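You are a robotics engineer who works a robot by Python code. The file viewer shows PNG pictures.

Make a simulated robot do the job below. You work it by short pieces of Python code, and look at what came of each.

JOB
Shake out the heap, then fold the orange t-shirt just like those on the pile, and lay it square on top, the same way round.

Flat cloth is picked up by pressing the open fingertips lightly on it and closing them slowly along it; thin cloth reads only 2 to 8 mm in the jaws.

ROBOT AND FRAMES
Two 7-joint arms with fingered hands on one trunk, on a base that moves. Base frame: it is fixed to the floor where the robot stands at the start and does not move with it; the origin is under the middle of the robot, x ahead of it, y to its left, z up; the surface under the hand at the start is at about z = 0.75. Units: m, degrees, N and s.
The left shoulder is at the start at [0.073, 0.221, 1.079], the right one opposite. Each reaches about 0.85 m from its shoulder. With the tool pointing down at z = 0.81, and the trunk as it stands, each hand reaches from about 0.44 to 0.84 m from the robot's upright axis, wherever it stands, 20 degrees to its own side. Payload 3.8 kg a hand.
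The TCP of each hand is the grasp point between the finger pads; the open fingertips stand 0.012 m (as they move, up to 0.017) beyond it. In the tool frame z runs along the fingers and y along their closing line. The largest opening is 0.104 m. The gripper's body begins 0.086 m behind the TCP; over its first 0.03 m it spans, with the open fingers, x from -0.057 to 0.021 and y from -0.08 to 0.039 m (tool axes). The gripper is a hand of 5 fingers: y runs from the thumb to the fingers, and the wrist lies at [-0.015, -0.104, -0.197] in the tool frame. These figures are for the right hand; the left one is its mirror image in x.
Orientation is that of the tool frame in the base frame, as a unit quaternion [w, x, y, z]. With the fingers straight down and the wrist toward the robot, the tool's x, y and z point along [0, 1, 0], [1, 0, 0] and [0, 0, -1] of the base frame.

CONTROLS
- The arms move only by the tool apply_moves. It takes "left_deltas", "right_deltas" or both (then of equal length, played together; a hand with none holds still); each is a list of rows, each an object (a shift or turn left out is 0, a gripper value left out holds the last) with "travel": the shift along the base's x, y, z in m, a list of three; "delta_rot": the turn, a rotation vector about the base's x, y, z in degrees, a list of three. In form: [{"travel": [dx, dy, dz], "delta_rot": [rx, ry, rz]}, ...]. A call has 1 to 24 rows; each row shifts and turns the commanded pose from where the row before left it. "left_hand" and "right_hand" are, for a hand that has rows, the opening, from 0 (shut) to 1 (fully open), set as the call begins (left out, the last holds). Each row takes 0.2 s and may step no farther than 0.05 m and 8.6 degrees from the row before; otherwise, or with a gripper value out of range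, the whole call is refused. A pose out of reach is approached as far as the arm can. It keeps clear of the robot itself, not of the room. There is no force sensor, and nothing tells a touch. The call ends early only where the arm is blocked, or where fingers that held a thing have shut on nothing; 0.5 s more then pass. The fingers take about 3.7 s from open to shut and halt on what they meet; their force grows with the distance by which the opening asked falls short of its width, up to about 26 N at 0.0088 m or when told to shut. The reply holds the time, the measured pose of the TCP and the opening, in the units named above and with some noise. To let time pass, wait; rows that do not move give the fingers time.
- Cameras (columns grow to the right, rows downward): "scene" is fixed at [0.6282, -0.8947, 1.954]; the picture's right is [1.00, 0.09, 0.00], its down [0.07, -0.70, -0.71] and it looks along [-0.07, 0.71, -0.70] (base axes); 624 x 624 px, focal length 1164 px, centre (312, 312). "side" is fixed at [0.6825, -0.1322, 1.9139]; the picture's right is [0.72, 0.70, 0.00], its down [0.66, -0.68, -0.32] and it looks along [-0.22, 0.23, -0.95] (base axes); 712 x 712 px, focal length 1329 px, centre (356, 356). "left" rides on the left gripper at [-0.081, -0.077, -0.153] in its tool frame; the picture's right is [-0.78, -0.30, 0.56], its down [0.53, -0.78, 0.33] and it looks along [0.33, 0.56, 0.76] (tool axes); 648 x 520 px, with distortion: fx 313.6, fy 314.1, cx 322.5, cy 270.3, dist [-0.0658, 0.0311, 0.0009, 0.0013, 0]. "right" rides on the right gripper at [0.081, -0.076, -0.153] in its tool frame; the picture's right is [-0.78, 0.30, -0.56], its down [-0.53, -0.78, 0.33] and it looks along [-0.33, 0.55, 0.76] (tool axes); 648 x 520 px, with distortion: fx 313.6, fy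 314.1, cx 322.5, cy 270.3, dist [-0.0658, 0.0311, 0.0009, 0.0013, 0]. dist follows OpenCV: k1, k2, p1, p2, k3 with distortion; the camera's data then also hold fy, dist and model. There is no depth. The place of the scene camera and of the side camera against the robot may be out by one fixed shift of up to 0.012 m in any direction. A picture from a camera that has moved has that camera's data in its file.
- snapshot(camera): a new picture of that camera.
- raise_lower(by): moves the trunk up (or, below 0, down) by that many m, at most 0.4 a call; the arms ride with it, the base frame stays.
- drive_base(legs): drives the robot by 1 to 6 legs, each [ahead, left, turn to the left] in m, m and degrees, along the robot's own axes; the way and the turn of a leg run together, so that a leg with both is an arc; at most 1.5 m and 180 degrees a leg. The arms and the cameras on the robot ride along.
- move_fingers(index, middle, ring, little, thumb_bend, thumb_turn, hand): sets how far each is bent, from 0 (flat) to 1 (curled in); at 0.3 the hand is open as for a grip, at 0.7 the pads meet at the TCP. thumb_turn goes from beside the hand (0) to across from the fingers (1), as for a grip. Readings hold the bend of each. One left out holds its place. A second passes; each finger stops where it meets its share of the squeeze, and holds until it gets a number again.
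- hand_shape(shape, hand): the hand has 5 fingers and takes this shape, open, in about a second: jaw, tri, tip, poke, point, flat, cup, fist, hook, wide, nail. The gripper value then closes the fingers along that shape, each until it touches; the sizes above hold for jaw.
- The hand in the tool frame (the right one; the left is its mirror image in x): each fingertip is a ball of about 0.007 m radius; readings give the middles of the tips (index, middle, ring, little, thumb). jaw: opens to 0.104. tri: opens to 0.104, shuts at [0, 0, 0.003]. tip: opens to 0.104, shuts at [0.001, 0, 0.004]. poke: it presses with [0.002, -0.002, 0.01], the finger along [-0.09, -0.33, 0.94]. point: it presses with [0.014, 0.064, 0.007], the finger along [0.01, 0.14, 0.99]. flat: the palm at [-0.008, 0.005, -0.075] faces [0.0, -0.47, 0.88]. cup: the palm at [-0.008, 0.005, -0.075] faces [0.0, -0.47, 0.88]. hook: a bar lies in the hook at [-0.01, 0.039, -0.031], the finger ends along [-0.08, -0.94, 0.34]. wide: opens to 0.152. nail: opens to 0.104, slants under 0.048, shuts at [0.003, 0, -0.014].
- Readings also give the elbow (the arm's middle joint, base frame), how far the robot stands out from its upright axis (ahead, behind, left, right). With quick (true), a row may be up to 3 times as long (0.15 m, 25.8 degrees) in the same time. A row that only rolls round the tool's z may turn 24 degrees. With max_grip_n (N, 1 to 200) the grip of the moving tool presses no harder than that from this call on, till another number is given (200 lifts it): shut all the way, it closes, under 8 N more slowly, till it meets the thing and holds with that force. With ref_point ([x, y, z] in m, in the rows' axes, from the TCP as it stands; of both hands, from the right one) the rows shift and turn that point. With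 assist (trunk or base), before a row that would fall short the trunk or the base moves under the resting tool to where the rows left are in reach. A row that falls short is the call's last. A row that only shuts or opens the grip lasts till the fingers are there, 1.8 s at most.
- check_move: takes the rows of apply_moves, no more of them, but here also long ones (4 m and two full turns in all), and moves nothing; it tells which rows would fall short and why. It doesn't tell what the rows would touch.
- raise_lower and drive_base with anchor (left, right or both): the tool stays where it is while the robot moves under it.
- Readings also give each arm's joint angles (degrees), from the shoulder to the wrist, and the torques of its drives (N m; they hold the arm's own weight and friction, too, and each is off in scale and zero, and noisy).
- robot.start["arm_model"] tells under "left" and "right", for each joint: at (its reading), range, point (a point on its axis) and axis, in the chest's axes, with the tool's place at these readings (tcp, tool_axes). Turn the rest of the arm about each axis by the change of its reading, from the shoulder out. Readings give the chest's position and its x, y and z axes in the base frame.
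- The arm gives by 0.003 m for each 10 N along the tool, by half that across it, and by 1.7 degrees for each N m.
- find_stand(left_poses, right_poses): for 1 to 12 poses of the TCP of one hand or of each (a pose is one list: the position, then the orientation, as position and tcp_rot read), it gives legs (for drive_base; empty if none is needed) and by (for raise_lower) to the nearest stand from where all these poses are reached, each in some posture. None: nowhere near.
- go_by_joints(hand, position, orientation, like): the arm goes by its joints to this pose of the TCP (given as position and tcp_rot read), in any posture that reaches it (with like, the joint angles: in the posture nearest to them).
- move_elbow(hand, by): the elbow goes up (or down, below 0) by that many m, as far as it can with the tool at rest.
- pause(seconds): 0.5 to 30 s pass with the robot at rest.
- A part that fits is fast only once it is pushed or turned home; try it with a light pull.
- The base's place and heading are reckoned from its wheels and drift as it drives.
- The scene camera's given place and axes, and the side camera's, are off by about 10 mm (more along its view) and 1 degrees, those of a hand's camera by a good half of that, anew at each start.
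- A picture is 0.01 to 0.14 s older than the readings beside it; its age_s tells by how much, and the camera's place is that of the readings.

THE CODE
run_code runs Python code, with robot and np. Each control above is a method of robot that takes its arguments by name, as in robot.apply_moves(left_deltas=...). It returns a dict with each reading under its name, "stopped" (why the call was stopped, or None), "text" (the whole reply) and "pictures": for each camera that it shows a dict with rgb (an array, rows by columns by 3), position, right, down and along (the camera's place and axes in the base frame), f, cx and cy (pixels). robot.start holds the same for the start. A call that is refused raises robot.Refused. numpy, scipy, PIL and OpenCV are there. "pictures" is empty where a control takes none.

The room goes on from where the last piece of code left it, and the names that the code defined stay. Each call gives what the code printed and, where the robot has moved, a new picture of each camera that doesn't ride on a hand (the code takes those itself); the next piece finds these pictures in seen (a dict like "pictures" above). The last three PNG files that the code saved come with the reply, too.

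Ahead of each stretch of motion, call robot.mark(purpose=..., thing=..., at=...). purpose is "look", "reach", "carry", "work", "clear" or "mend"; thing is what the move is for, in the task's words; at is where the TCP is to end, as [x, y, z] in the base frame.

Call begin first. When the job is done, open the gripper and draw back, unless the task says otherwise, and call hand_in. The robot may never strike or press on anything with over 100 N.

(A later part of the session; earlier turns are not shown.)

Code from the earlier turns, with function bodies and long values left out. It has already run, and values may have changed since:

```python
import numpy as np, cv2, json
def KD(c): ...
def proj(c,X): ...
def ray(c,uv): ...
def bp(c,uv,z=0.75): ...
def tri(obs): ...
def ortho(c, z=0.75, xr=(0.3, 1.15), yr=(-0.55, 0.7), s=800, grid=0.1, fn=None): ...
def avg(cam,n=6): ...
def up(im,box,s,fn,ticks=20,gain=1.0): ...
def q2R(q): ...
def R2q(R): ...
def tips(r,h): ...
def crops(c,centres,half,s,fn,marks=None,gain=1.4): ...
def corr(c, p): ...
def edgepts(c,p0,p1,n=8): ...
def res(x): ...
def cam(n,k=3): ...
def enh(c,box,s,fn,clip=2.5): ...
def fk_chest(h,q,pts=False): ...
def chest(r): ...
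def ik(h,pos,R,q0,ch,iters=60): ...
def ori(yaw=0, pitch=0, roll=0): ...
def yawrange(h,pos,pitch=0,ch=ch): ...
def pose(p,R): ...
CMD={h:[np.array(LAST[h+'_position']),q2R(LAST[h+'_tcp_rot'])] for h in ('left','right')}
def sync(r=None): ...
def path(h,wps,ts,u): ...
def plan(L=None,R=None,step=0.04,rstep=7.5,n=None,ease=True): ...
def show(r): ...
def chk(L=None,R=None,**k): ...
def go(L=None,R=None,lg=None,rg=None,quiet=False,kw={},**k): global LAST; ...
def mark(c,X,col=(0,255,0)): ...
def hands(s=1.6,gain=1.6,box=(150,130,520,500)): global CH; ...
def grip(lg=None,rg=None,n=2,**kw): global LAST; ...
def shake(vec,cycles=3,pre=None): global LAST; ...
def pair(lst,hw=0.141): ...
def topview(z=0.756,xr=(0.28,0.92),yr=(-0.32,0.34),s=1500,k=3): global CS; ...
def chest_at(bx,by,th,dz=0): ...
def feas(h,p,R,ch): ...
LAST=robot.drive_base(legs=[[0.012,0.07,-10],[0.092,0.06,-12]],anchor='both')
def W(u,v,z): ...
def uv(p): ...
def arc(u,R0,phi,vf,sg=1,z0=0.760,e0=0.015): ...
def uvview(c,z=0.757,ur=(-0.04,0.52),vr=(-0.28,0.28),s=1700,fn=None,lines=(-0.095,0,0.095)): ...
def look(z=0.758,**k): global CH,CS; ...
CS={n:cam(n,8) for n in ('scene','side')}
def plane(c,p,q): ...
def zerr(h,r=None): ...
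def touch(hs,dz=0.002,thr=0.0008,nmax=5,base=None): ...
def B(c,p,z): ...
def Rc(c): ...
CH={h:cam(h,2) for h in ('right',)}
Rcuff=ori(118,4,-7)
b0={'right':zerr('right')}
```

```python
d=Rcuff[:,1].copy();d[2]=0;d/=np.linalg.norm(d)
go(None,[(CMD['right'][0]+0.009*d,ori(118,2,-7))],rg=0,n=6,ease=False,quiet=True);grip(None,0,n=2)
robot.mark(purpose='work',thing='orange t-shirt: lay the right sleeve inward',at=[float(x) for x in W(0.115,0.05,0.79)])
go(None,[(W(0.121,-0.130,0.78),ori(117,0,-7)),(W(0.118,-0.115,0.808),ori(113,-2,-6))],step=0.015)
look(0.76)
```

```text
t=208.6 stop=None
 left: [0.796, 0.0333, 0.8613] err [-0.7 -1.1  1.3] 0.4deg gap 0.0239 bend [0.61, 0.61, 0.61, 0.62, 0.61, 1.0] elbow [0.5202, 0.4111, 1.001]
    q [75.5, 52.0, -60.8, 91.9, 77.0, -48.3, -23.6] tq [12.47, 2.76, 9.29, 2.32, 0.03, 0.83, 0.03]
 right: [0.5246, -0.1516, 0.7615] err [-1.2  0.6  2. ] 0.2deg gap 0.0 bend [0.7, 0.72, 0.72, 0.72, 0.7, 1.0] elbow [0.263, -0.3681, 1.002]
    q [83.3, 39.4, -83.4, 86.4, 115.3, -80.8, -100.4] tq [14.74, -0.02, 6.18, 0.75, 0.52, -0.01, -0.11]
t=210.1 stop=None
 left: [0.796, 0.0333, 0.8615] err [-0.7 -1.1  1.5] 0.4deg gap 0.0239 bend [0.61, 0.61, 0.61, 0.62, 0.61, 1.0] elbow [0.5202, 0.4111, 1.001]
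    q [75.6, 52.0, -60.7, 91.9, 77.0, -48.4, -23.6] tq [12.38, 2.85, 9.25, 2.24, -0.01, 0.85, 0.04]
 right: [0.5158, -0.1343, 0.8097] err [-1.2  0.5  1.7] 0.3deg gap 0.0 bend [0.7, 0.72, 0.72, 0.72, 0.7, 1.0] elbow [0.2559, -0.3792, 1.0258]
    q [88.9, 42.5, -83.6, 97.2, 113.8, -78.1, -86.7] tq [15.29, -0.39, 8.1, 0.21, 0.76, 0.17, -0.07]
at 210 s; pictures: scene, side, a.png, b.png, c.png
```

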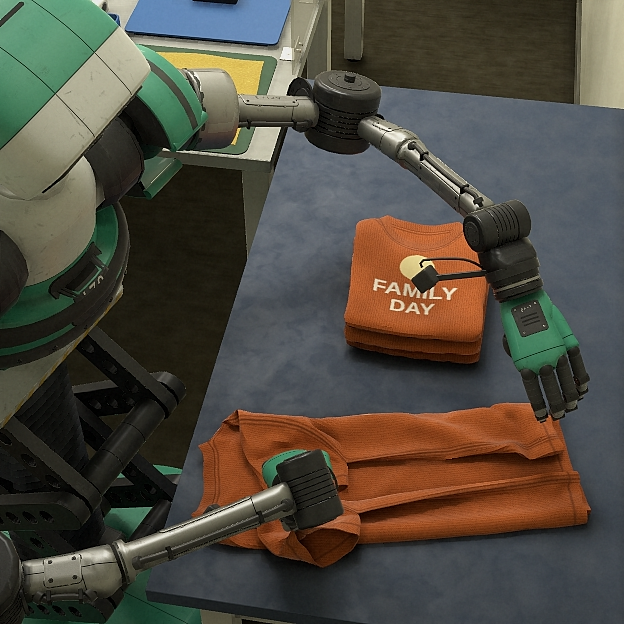

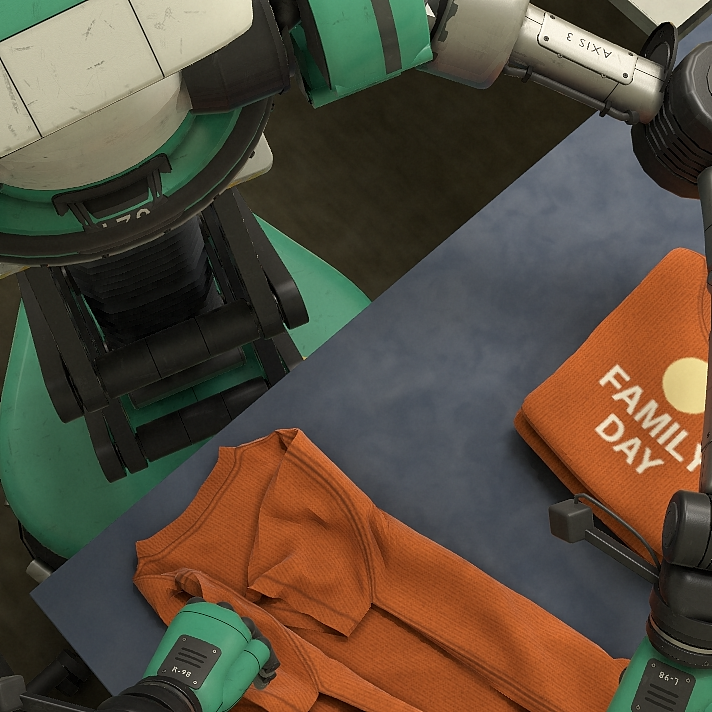

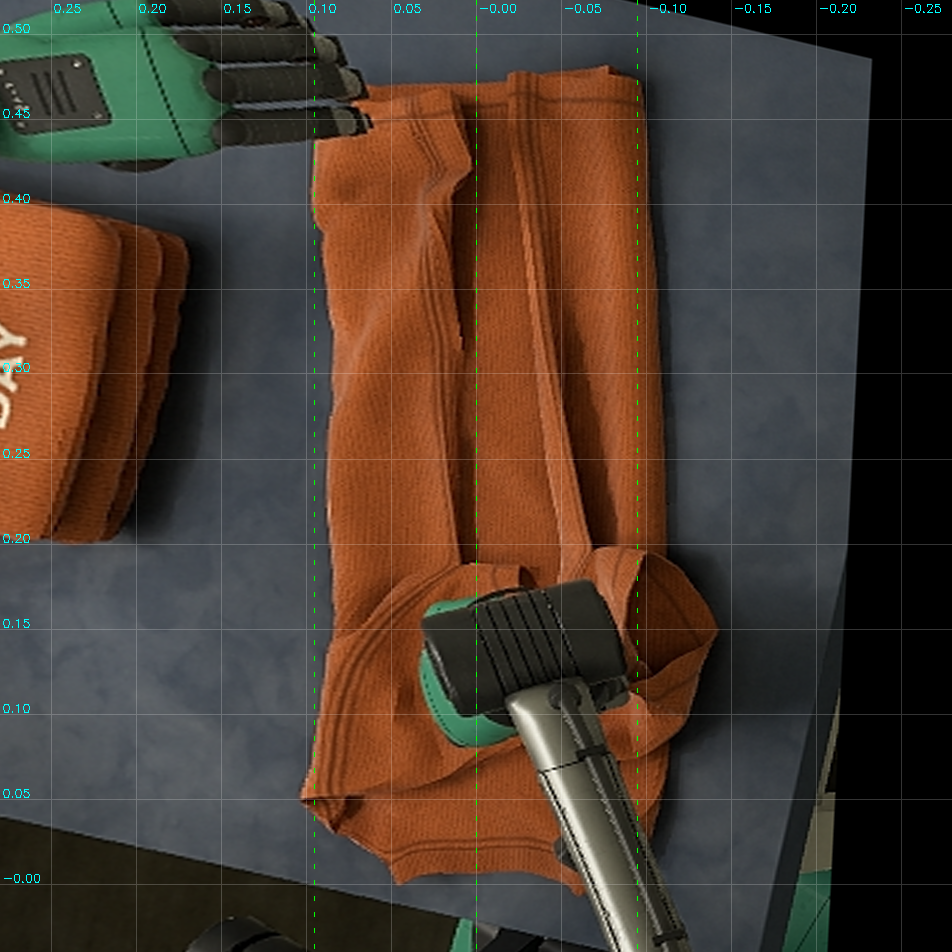

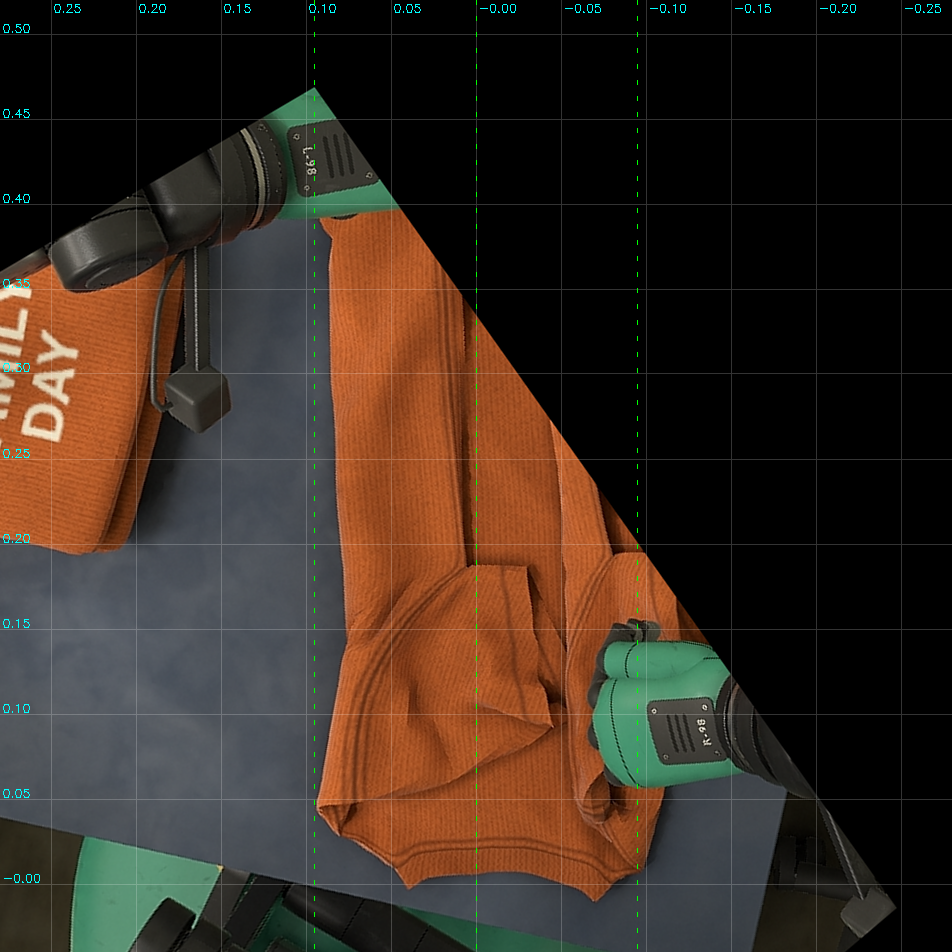

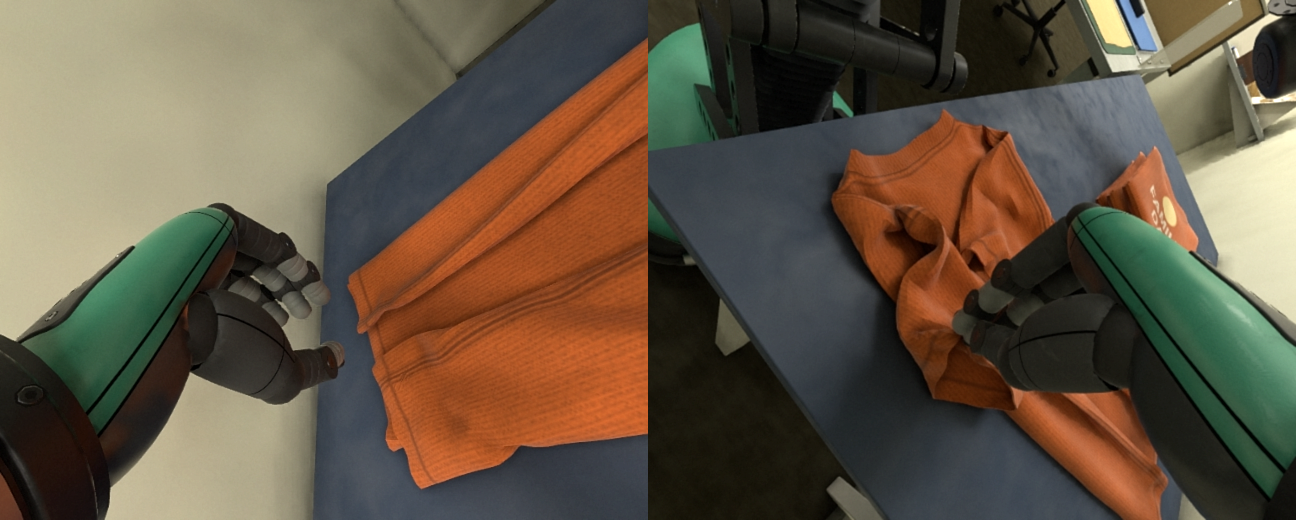

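```python
Rw=[(W(0.117,-0.09,0.829),ori(108,-5,-6)),(W(0.117,-0.05,0.842),ori(100,-11,-5)),(W(0.117,-0.01,0.834),ori(92,-18,-4)),(W(0.117,0.022,0.808),ori(85,-24,-4))]
r=chk(None,Rw);assert 'every row is in reach' in r['text']
go(None,Rw,step=0.018,rstep=6)
look(0.765)
```

```text
5 rows: every row is in reach
right fingertips at the last pose, as now bent (base frame): [[0.488, 0.002, 0.804], [0.507, -0.002, 0.807], [0.522, -0.001, 0.811], [0.537, 0.005, 0.822], [0.495, 0.0, 0.809]]
t=212.6 stop=None
 left: [0.7961, 0.0331, 0.8613] err [-0.6 -1.3  1.3] 0.4deg gap 0.0239 bend [0.61, 0.61, 0.61, 0.62, 0.61, 1.0] elbow [0.52, 0.4109, 1.002]
    q [75.4, 52.0, -60.8, 91.7, 77.0, -48.2, -23.7] tq [12.29, 2.99, 9.18, 2.27, 0.02, 0.87, 0.02]
 right: [0.4939, 0.0006, 0.8097] err [-1.4  0.2  1.7] 0.3deg gap 0.0 bend [0.7, 0.72, 0.72, 0.72, 0.7, 1.0] elbow [0.342, -0.306, 1.0621]
    q [99.4, 20.8, -94.9, 109.7, 86.0, -71.8, -19.5] tq [14.61, -0.4, 8.02, 0.24, 0.09, 0.52, -0.09]
at 213 s; pictures: scene, side, a.png, b.png, c.png
```

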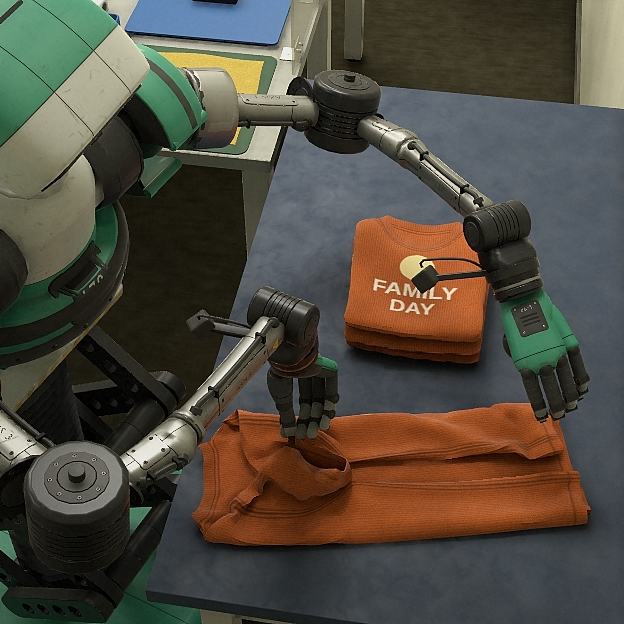

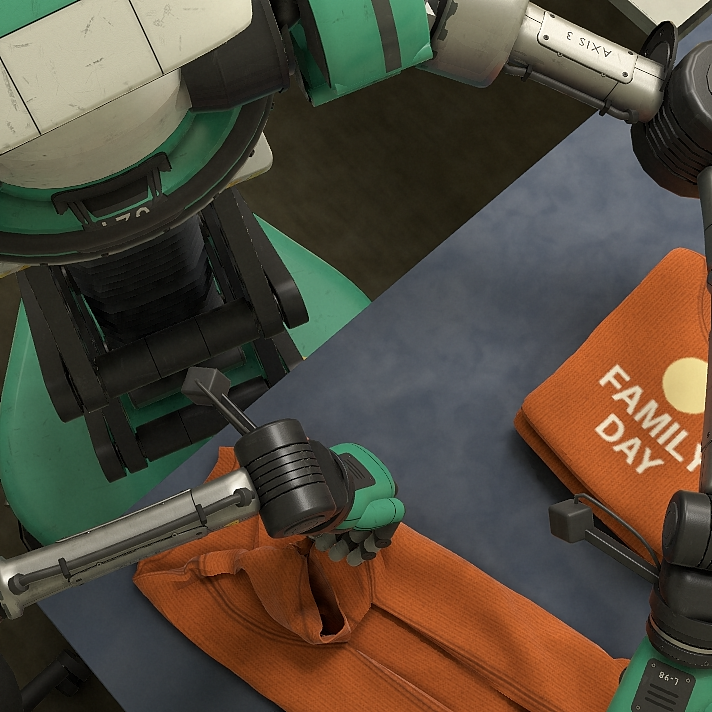

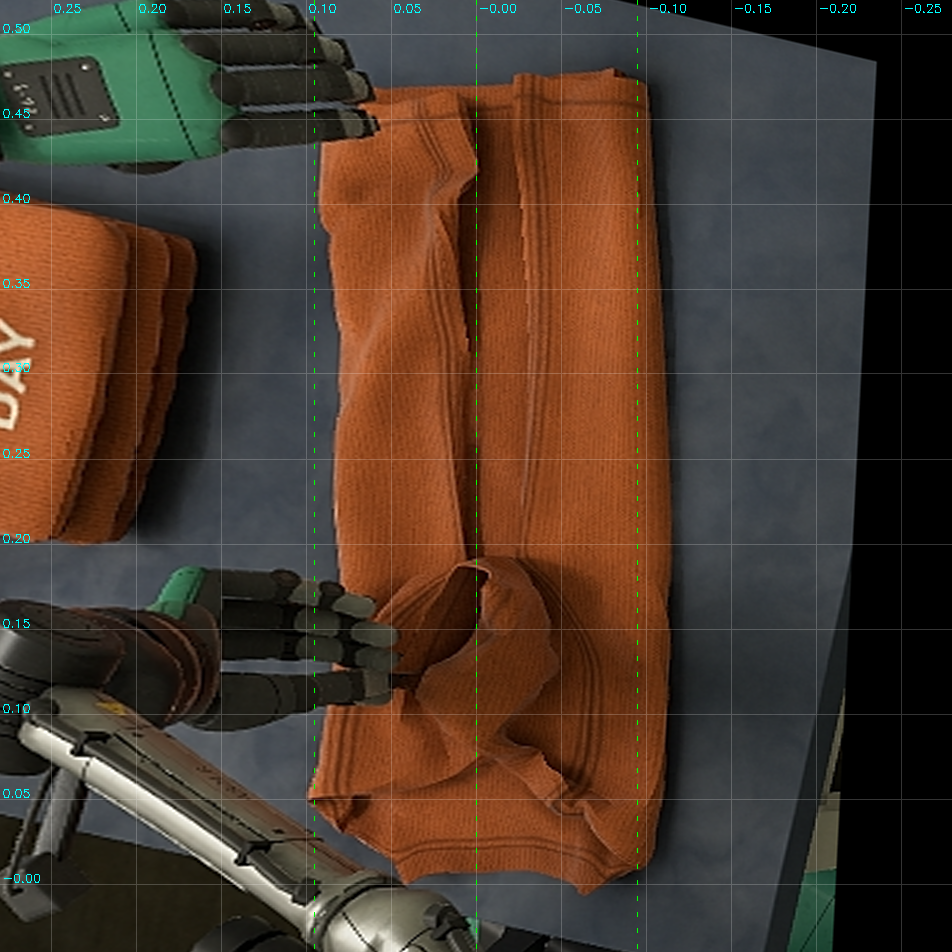

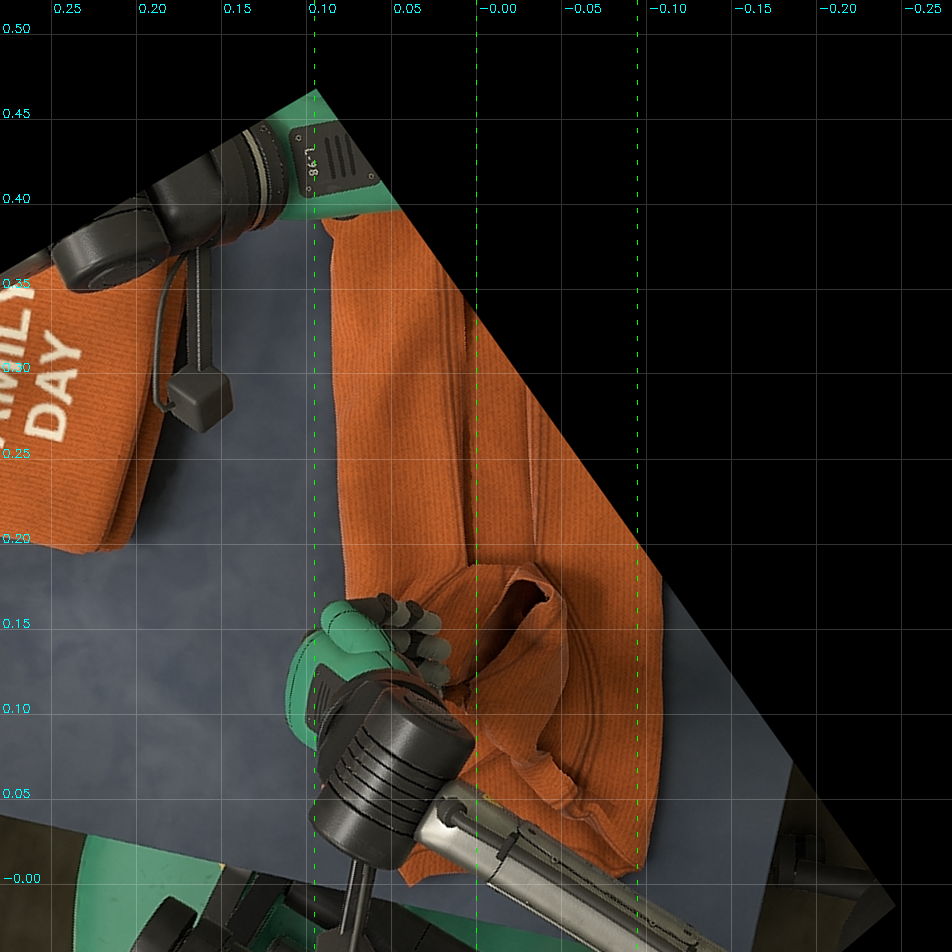

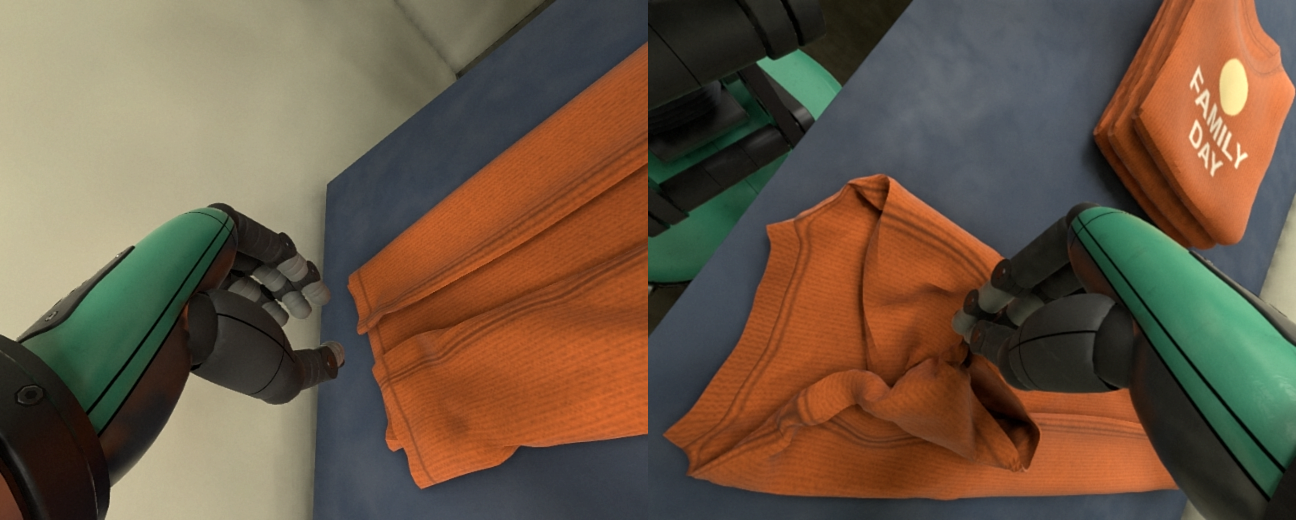

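```python
go(None,[(W(0.118,0.036,0.797),ori(82,-28,-4)),(W(0.119,0.046,0.784),ori(80,-30,-4))],step=0.012)
look(0.765)
```

```text
t=213.8 stop=None
 left: [0.7962, 0.0333, 0.8612] err [-0.5 -1.1  1.2] 0.4deg gap 0.0239 bend [0.61, 0.61, 0.61, 0.62, 0.61, 1.0] elbow [0.52, 0.4111, 1.0012]
    q [75.4, 52.0, -60.8, 91.8, 77.0, -48.3, -23.7] tq [12.48, 3.03, 9.26, 2.25, 0.06, 0.88, 0.0]
 right: [0.4932, 0.0252, 0.7853] err [-0.5  0.7  1.3] 0.2deg gap 0.0 bend [0.7, 0.72, 0.72, 0.72, 0.71, 1.0] elbow [0.3681, -0.2662, 1.062]
    q [100.0, 11.5, -99.2, 104.6, 82.3, -73.8, -9.4] tq [14.91, -0.38, 7.46, 0.13, -0.04, 0.35, -0.04]
at 214 s; pictures: scene, side, a.png, b.png, c.png
```

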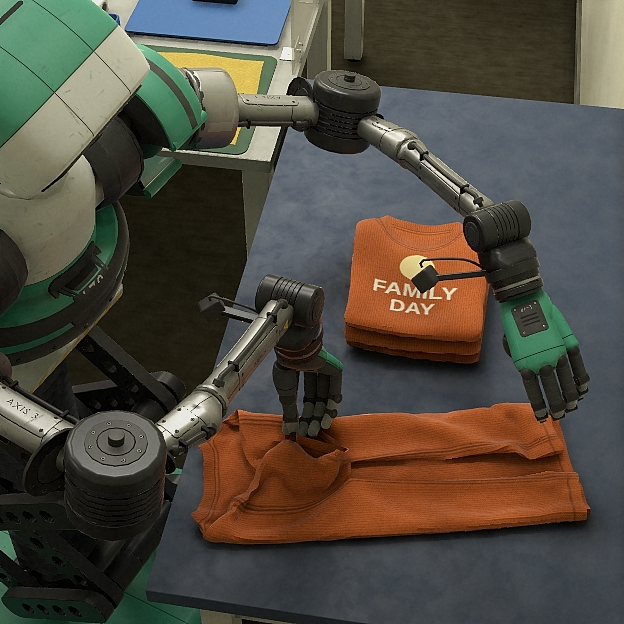

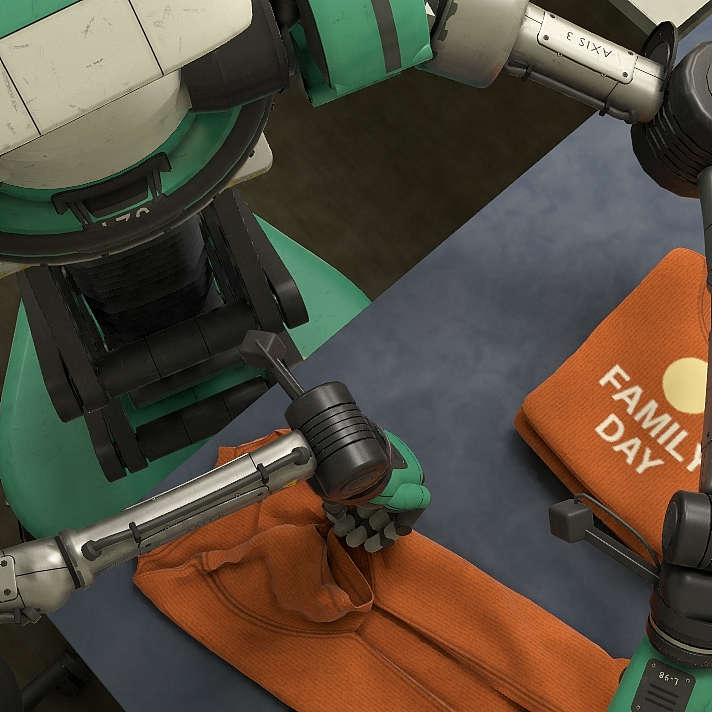

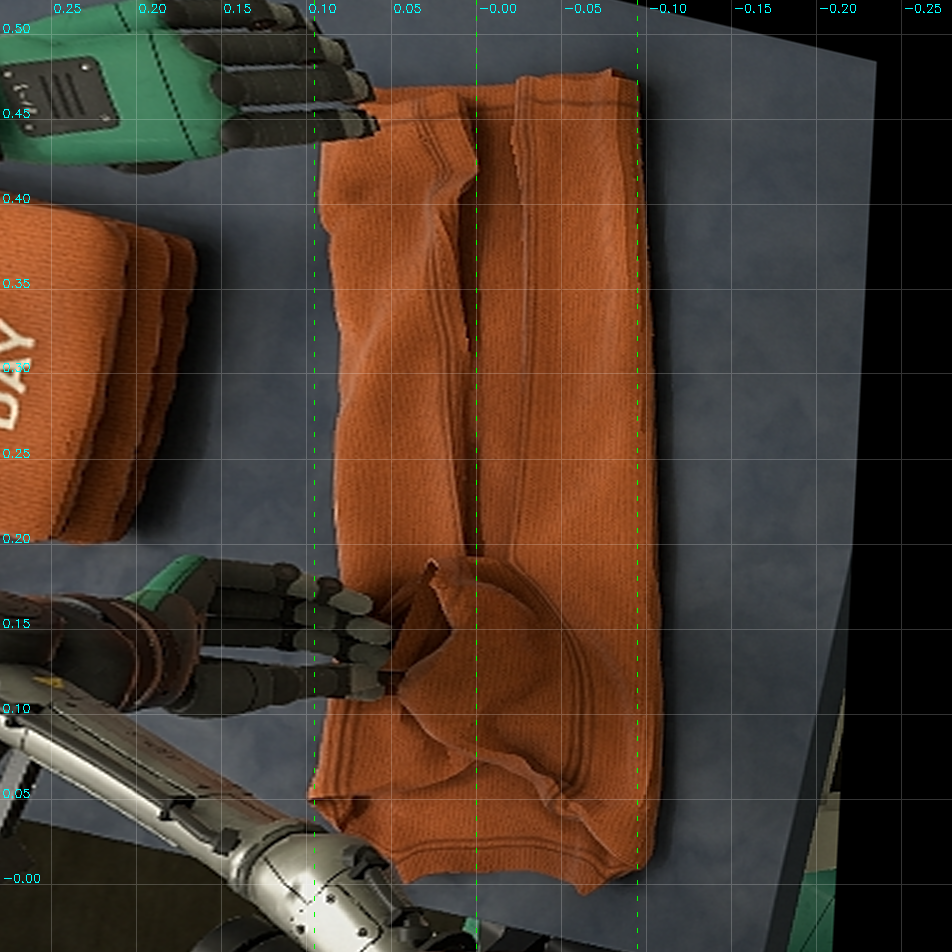

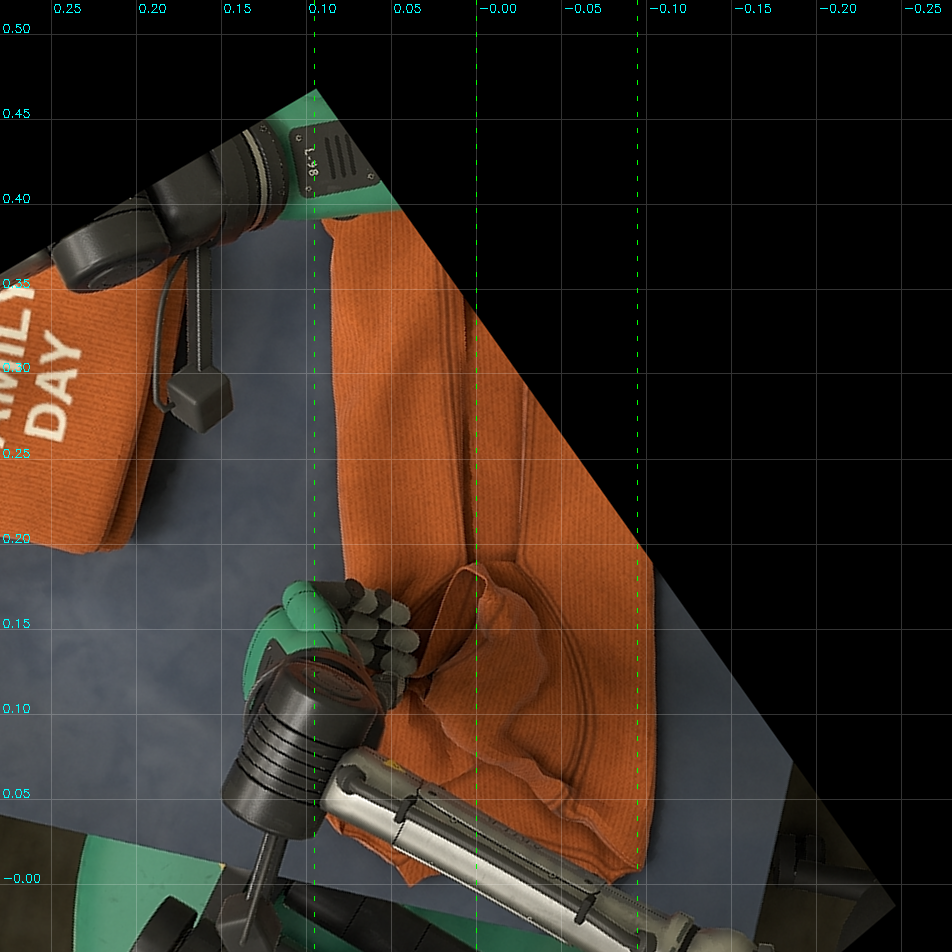

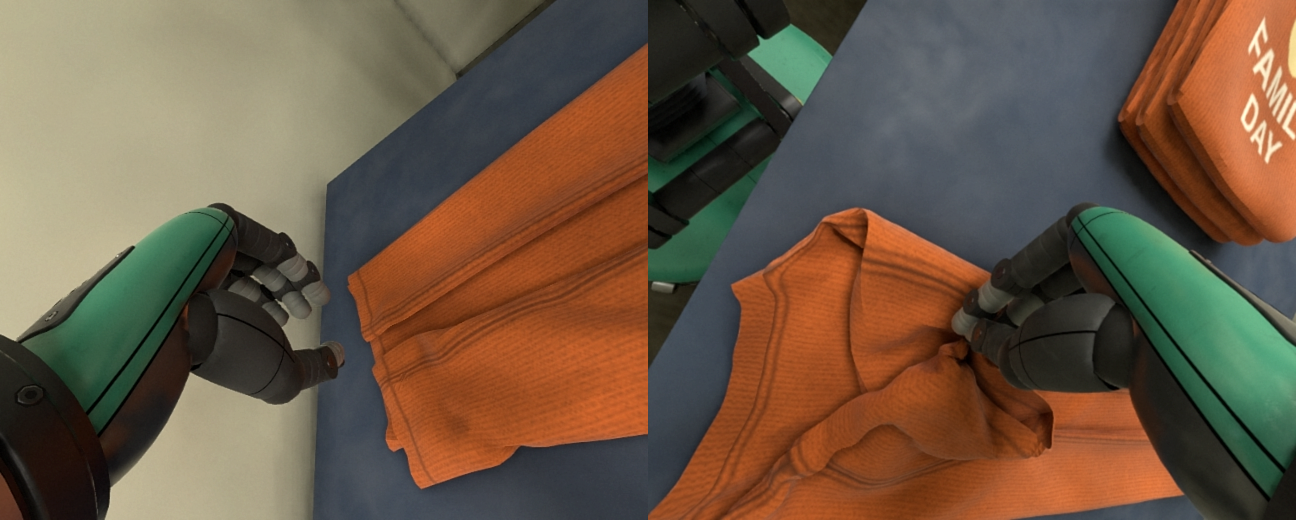

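```python
Rw=[(W(0.120,0.057,0.794),ori(80,-29,-4)),(W(0.122,0.066,0.815),ori(79,-24,-4)),(W(0.14,0.055,0.86),ori(72,-12,-2))]
r=chk(None,Rw);assert 'every row is in reach' in r['text']
robot.mark(purpose='clear',thing='right cuff of the orange t-shirt',at=[float(x) for x in Rw[-1][0]])
grip(None,0.2,n=3)
go(None,Rw,step=0.018)
look(0.765)
```

```text
3 rows: every row is in reach
right fingertips at the last pose, as now bent (base frame): [[0.506, 0.041, 0.857], [0.524, 0.031, 0.858], [0.539, 0.028, 0.862], [0.554, 0.028, 0.874], [0.514, 0.038, 0.86]]
t=215.5 stop=None
 left: [0.7961, 0.0332, 0.8611] err [-0.6 -1.2  1.1] 0.4deg gap 0.0239 bend [0.61, 0.61, 0.61, 0.62, 0.61, 1.0] elbow [0.52, 0.4111, 1.0012]
    q [75.4, 52.0, -60.8, 91.8, 77.0, -48.2, -23.7] tq [12.49, 2.5, 9.23, 2.24, 0.01, 0.85, 0.03]
 right: [0.4931, 0.025, 0.7855] err [-0.6  0.5  1.5] 0.3deg gap 0.0209 bend [0.62, 0.62, 0.62, 0.62, 0.62, 1.0] elbow [0.3671, -0.267, 1.062]
    q [100.0, 11.6, -99.2, 104.8, 82.3, -73.7, -9.5] tq [14.55, -0.9, 7.68, -0.23, 0.0, 0.34, -0.08]
t=217.0 stop=None
 left: [0.7962, 0.0331, 0.8611] err [-0.5 -1.3  1.1] 0.3deg gap 0.0239 bend [0.61, 0.61, 0.61, 0.62, 0.61, 1.0] elbow [0.52, 0.4111, 1.0012]
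    q [75.5, 52.0, -60.7, 91.9, 77.0, -48.4, -23.6] tq [12.71, 3.04, 9.2, 2.23, -0.01, 0.77, 0.04]
 right: [0.5122, 0.0373, 0.8612] err [-0.9  0.8  1.2] 0.2deg gap 0.0207 bend [0.62, 0.62, 0.62, 0.62, 0.62, 1.0] elbow [0.3399, -0.3111, 1.0669]
    q [100.0, 21.8, -87.9, 109.5, 88.8, -66.8, -7.0] tq [15.49, -0.35, 8.19, -0.1, 0.02, 0.56, -0.07]
at 217 s; pictures: scene, side, a.png, b.png, c.png
```

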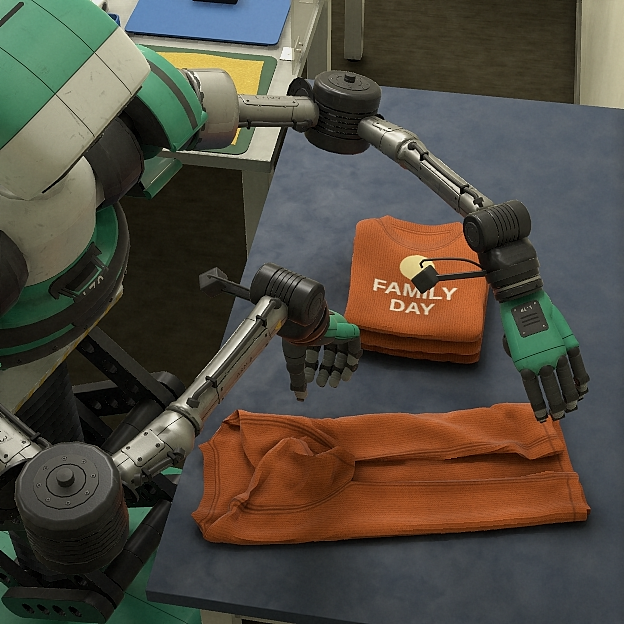

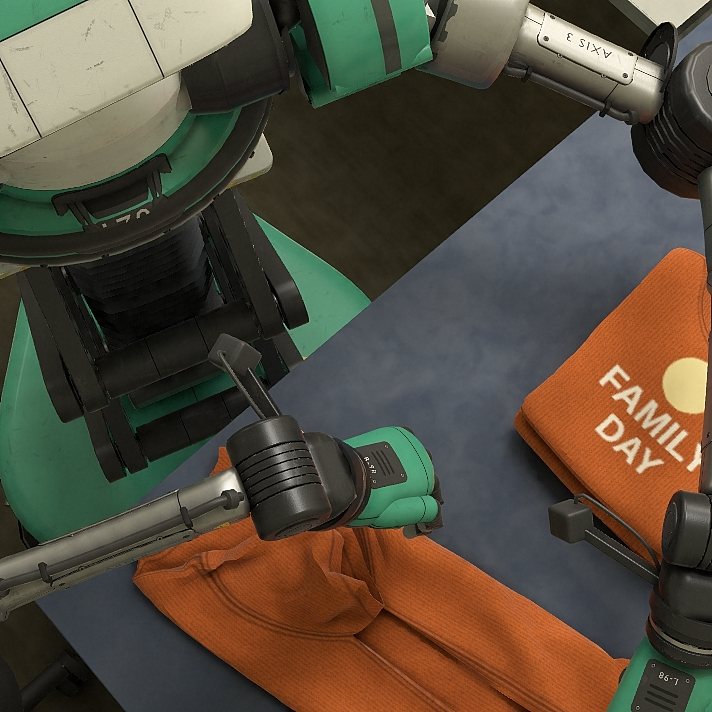

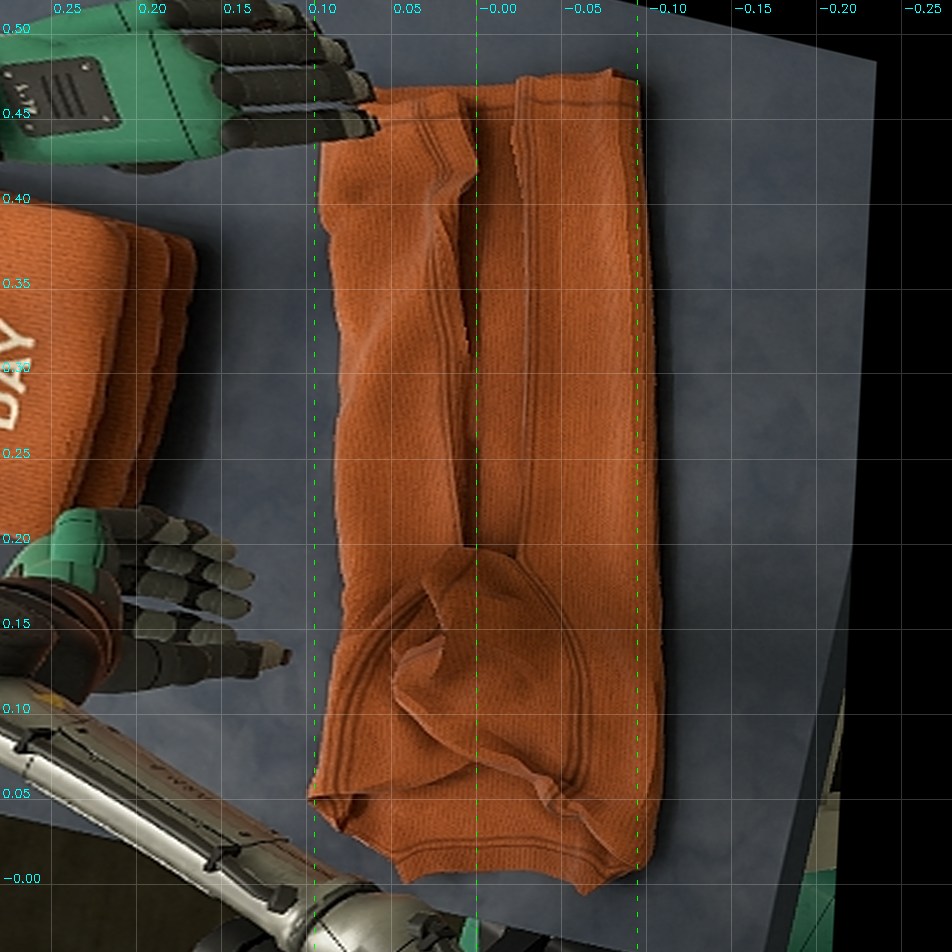

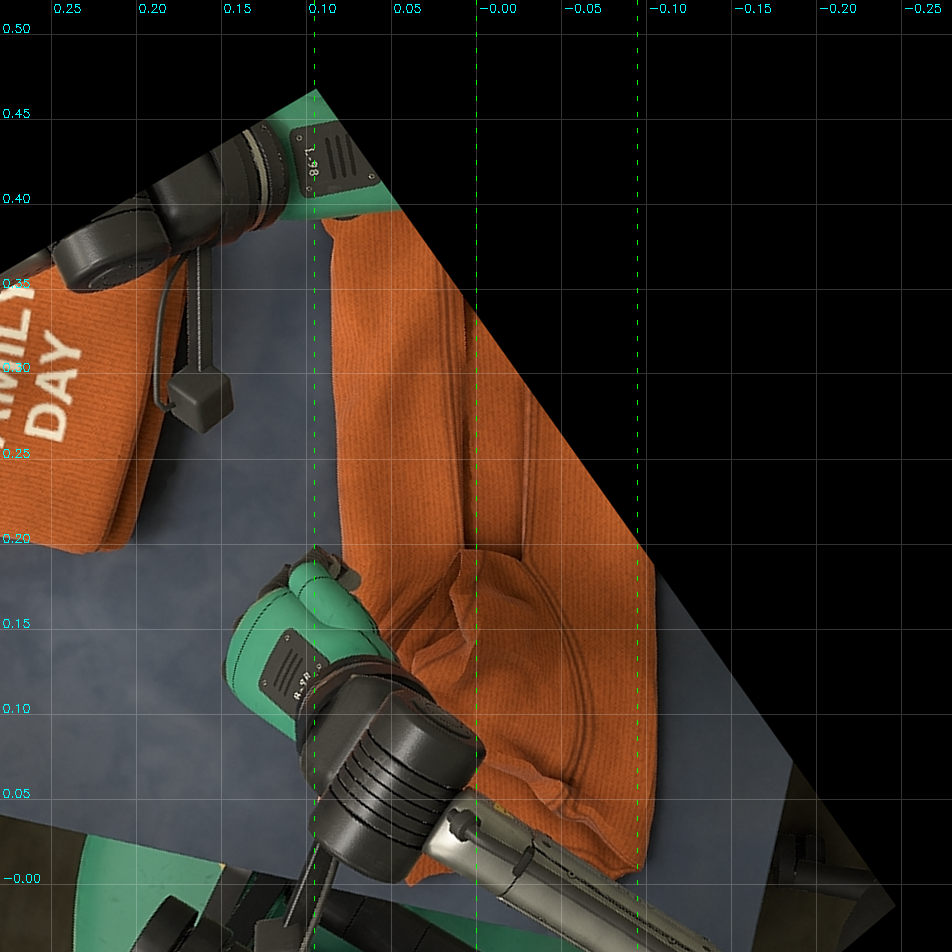

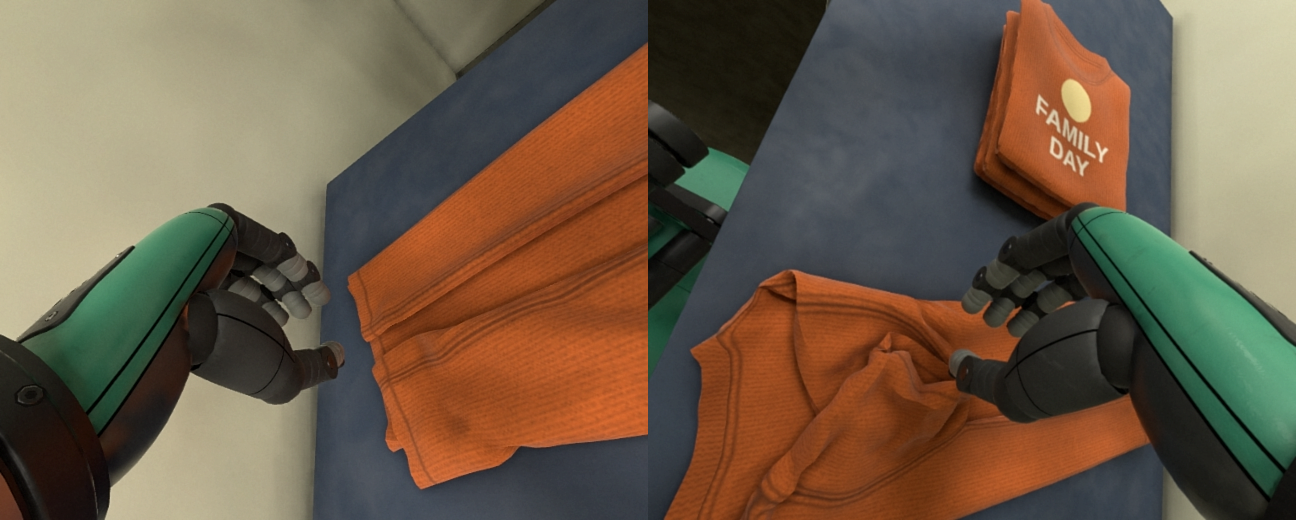

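```python
uvview(CH['left'],0.759,ur=(0.28,0.52),vr=(-0.14,0.14),s=3400,fn='a.png')
uvview(CS['scene'],0.759,ur=(0.28,0.52),vr=(-0.14,0.14),s=3400,fn='b.png')
def F(h,p,R,b):
    q,e,el=feas(h,p,R,chest_at(*b));return round(e*1000,1),int(q[3])
bases=[(0.12,0.102,-21.4),(0.12,0.10,0),(0.10,0.09,5),(0.05,0.07,0),(0.0,0.06,5),(-0.04,0.06,5)]
for b in bases:
    print(b)
    for yw,pt in ((15,10),(30,15),(30,25),(45,15)):
        print('   pick',yw,pt,F('left',W(0.463,0.07,0.765),ori(9-yw,pt),b),F('right',W(0.47,-0.072,0.762),ori(9+yw,pt),b),
              ' end',[(F('left',W(0.0,0.06,0.78),ori(9-yw,p2),b),F('right',W(-0.005,-0.08,0.78),ori(9+yw,p2),b)) for p2 in (10,25)])
```

```text
(0.12, 0.102, -21.4)
   pick 15 10 (np.float64(0.0), 91) (np.float64(47.2), 28)  end [((np.float64(3.1), 141), (np.float64(41.4), 141)), ((np.float64(0.0), 136), (np.float64(35.2), 141))]
   pick 30 15 (np.float64(0.2), 93) (np.float64(54.8), 29)  end [((np.float64(27.6), 141), (np.float64(18.2), 141)), ((np.float64(12.2), 141), (np.float64(8.6), 141))]
   pick 30 25 (np.float64(0.0), 97) (np.float64(44.3), 29)  end [((np.float64(27.6), 141), (np.float64(18.2), 141)), ((np.float64(12.2), 141), (np.float64(8.6), 141))]
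   pick 45 15 (np.float64(0.0), 89) (np.float64(79.2), 29)  end [((np.float64(50.6), 141), (np.float64(0.0), 139)), ((np.float64(38.6), 141), (np.float64(0.0), 135))]
(0.12, 0.1, 0)
   pick 15 10 (np.float64(0.0), 64) (np.float64(0.1), 59)  end [((np.float64(0.0), 134), (np.float64(85.2), 141)), ((np.float64(0.0), 131), (np.float64(59.5), 141))]
   pick 30 15 (np.float64(0.5), 68) (np.float64(0.3), 52)  end [((np.float64(0.0), 139), (np.float64(62.1), 141)), ((np.float64(0.3), 139), (np.float64(38.1), 141))]
   pick 30 25 (np.float64(0.0), 74) (np.float64(0.0), 57)  end [((np.float64(0.0), 139), (np.float64(62.1), 141)), ((np.float64(0.3), 139), (np.float64(38.1), 141))]
   pick 45 15 (np.float64(0.0), 63) (np.float64(0.0), 30)  end [((np.float64(11.9), 141), (np.float64(39.1), 141)), ((np.float64(15.0), 141), (np.float64(14.4), 141))]
(0.1, 0.09, 5)
   pick 15 10 (np.float64(0.0), 47) (np.float64(0.1), 59)  end [((np.float64(0.0), 133), (np.float64(86.3), 141)), ((np.float64(0.0), 131), (np.float64(60.5), 141))]
   pick 30 15 (np.float64(0.0), 52) (np.float64(0.0), 52)  end [((np.float64(0.4), 138), (np.float64(63.2), 141)), ((np.float64(0.1), 138), (np.float64(39.3), 141))]
   pick 30 25 (np.float64(0.0), 60) (np.float64(0.0), 57)  end [((np.float64(0.4), 138), (np.float64(63.2), 141)), ((np.float64(0.1), 138), (np.float64(39.3), 141))]
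   pick 45 15 (np.float64(0.3), 45) (np.float64(0.1), 30)  end [((np.float64(1.2), 141), (np.float64(40.1), 141)), ((np.float64(8.5), 141), (np.float64(15.6), 141))]
(0.05, 0.07, 0)
   pick 15 10 (np.float64(0.1), 31) (np.float64(29.2), 25)  end [((np.float64(0.0), 135), (np.float64(58.1), 141)), ((np.float64(0.3), 134), (np.float64(49.2), 141))]
   pick 30 15 (np.float64(0.0), 38) (np.float64(43.1), 25)  end [((np.float64(0.1), 139), (np.float64(35.1), 141)), ((np.float64(0.0), 140), (np.float64(24.3), 141))]
   pick 30 25 (np.float64(0.3), 49) (np.float64(27.7), 25)  end [((np.float64(0.1), 139), (np.float64(35.1), 141)), ((np.float64(0.0), 140), (np.float64(24.3), 141))]
   pick 45 15 (np.float64(0.3), 19) (np.float64(73.3), 25)  end [((np.float64(2.8), 141), (np.float64(10.6), 141)), ((np.float64(12.1), 141), (np.float64(0.2), 140))]
(0.0, 0.06, 5)
   pick 15 10 (np.float64(91.3), 26) (np.float64(78.0), 25)  end [((np.float64(0.5), 128), (np.float64(37.5), 141)), ((np.float64(0.0), 129), (np.float64(35.3), 141))]
   pick 30 15 (np.float64(56.9), 23) (np.float64(85.8), 25)  end [((np.float64(0.0), 131), (np.float64(15.7), 141)), ((np.float64(0.3), 134), (np.float64(9.7), 141))]
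   pick 30 25 (np.float64(42.8), 18) (np.float64(74.6), 25)  end [((np.float64(0.0), 131), (np.float64(15.7), 141)), ((np.float64(0.3), 134), (np.float64(9.7), 141))]
   pick 45 15 (np.float64(110.8), 25) (np.float64(109.8), 25)  end [((np.float64(0.0), 132), (np.float64(0.0), 138)), ((np.float64(0.4), 136), (np.float64(0.0), 135))]
(-0.04, 0.06, 5)
   pick 15 10 (np.float64(94.0), 25) (np.float64(138.8), 25)  end [((np.float64(0.1), 123), (np.float64(7.8), 141)), ((np.float64(0.0), 125), (np.float64(11.4), 141))]
   pick 30 15 (np.float64(101.8), 9) (np.float64(142.7), 25)  end [((np.float64(0.2), 126), (np.float64(0.4), 137)), ((np.float64(0.0), 129), (np.float64(0.1), 137))]
   pick 30 25 (np.float64(80.2), 17) (np.float64(134.2), 25)  end [((np.float64(0.2), 126), (np.float64(0.4), 137)), ((np.float64(0.0), 129), (np.float64(0.1), 137))]
   pick 45 15 (np.float64(170.4), 25) (np.float64(157.1), 25)  end [((np.float64(0.0), 126), (np.float64(0.0), 131)), ((np.float64(0.1), 130), (np.float64(0.2), 129))]
at 217 s; pictures: a.png, b.png
```

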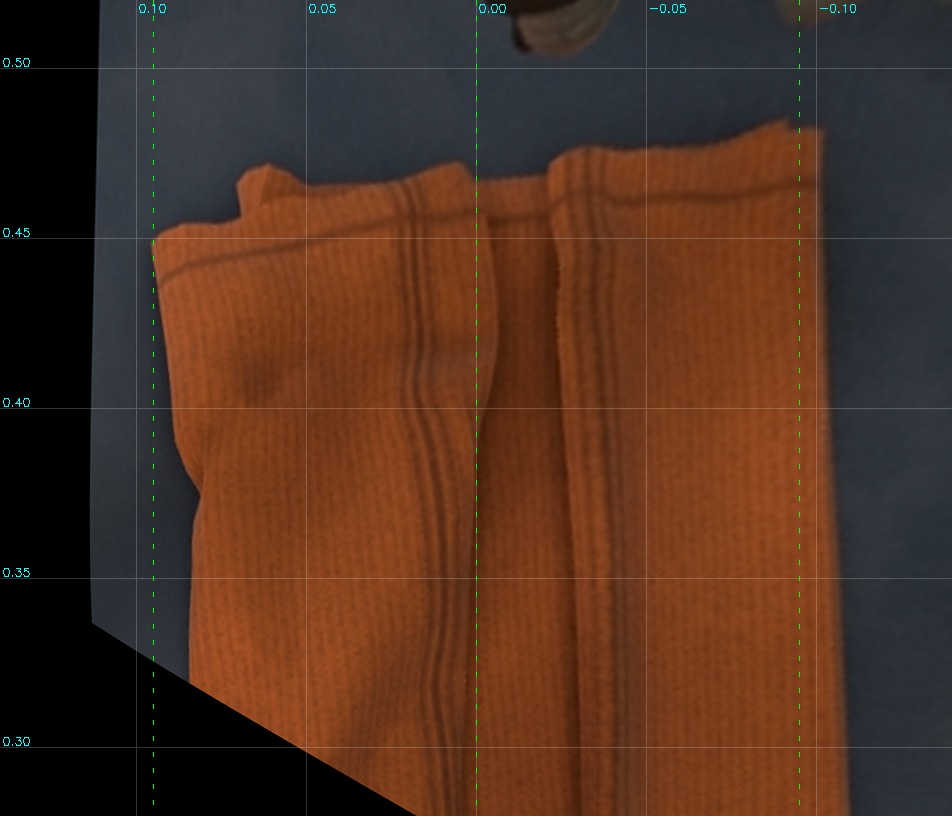

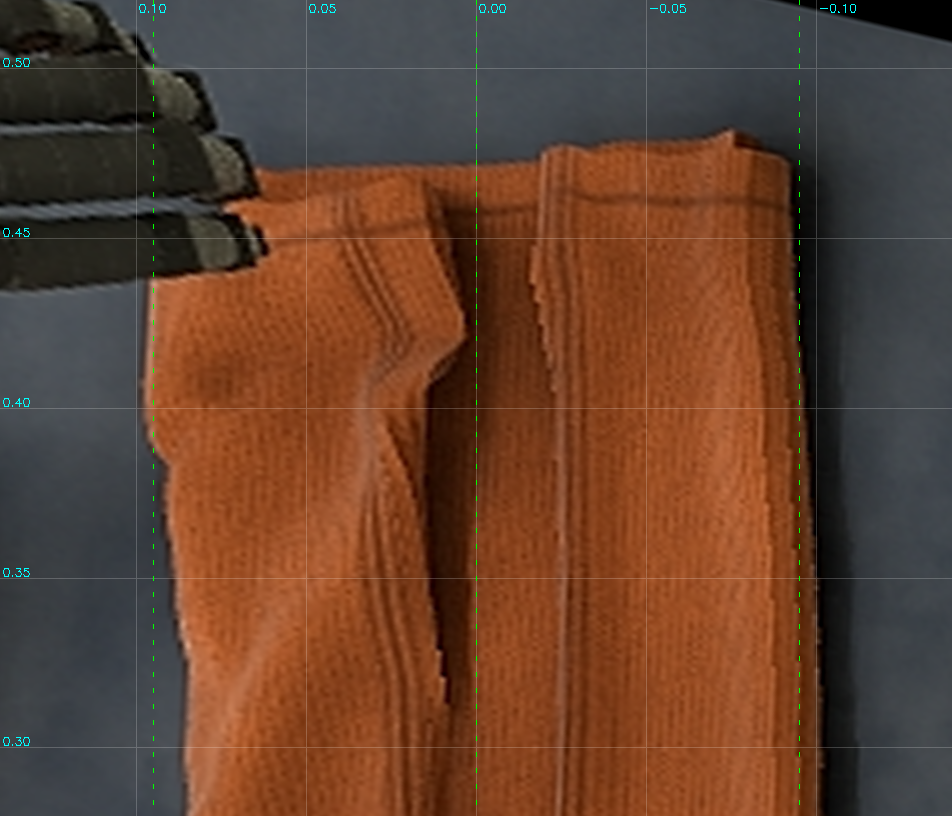

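```python
robot.mark(purpose='reach',thing='hem corners of the orange t-shirt',at=[float(x) for x in W(0.474,-0.068,0.765)])
r=robot.drive_base(legs=[[0,0,21.4]],anchor='both');LAST=r;sync(r);print(r['stopped'],r['robot x, y, heading'],r['stands out']);show(r)
RL=ori(9-22,12,0);RR=ori(9+22,12,0)
Lw=[(W(0.44,0.055,0.84),ori(-40,11,6)),(W(0.456,0.062,0.80),RL),(W(0.456,0.062,0.764),RL)]
Rw=[(W(0.36,-0.06,0.85),ori(48,4,0)),(W(0.472,-0.068,0.80),RR),(W(0.472,-0.068,0.760),RR)]
r=chk(Lw,Rw)
```

```text
None [0.1198, 0.1011, -0.1] [0.73, 0.37, 0.36, 0.49]
t=220.5 stop=None
 left: [0.7961, 0.0314, 0.8615] err [0. 0. 0.] 0.0deg gap 0.0239 bend [0.61, 0.61, 0.61, 0.62, 0.61, 1.0] elbow [0.4741, 0.362, 0.998]
    q [84.0, 13.5, -65.2, 63.5, 78.6, -51.9, -38.3] tq [15.69, -0.93, 7.59, 3.6, 0.15, 0.76, 0.08]
 right: [0.5119, 0.0368, 0.8611] err [0. 0. 0.] 0.0deg gap 0.0207 bend [0.62, 0.62, 0.62, 0.62, 0.62, 1.0] elbow [0.393, -0.3349, 1.069]
    q [99.5, 52.5, -87.2, 128.8, 85.2, -66.4, 3.9] tq [12.66, -0.6, 6.88, -0.97, 0.02, 0.62, -0.05]
11 rows: every row is in reach
left fingertips at the last pose, as now bent (base frame): [[0.841, 0.081, 0.764], [0.844, 0.098, 0.763], [0.848, 0.113, 0.768], [0.851, 0.129, 0.781], [0.805, 0.096, 0.757]]
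right fingertips at the last pose, as now bent (base frame): [[0.872, -0.021, 0.76], [0.881, -0.035, 0.76], [0.89, -0.05, 0.763], [0.896, -0.062, 0.776], [0.845, -0.044, 0.753]]
at 220 s; pictures: scene, side
```

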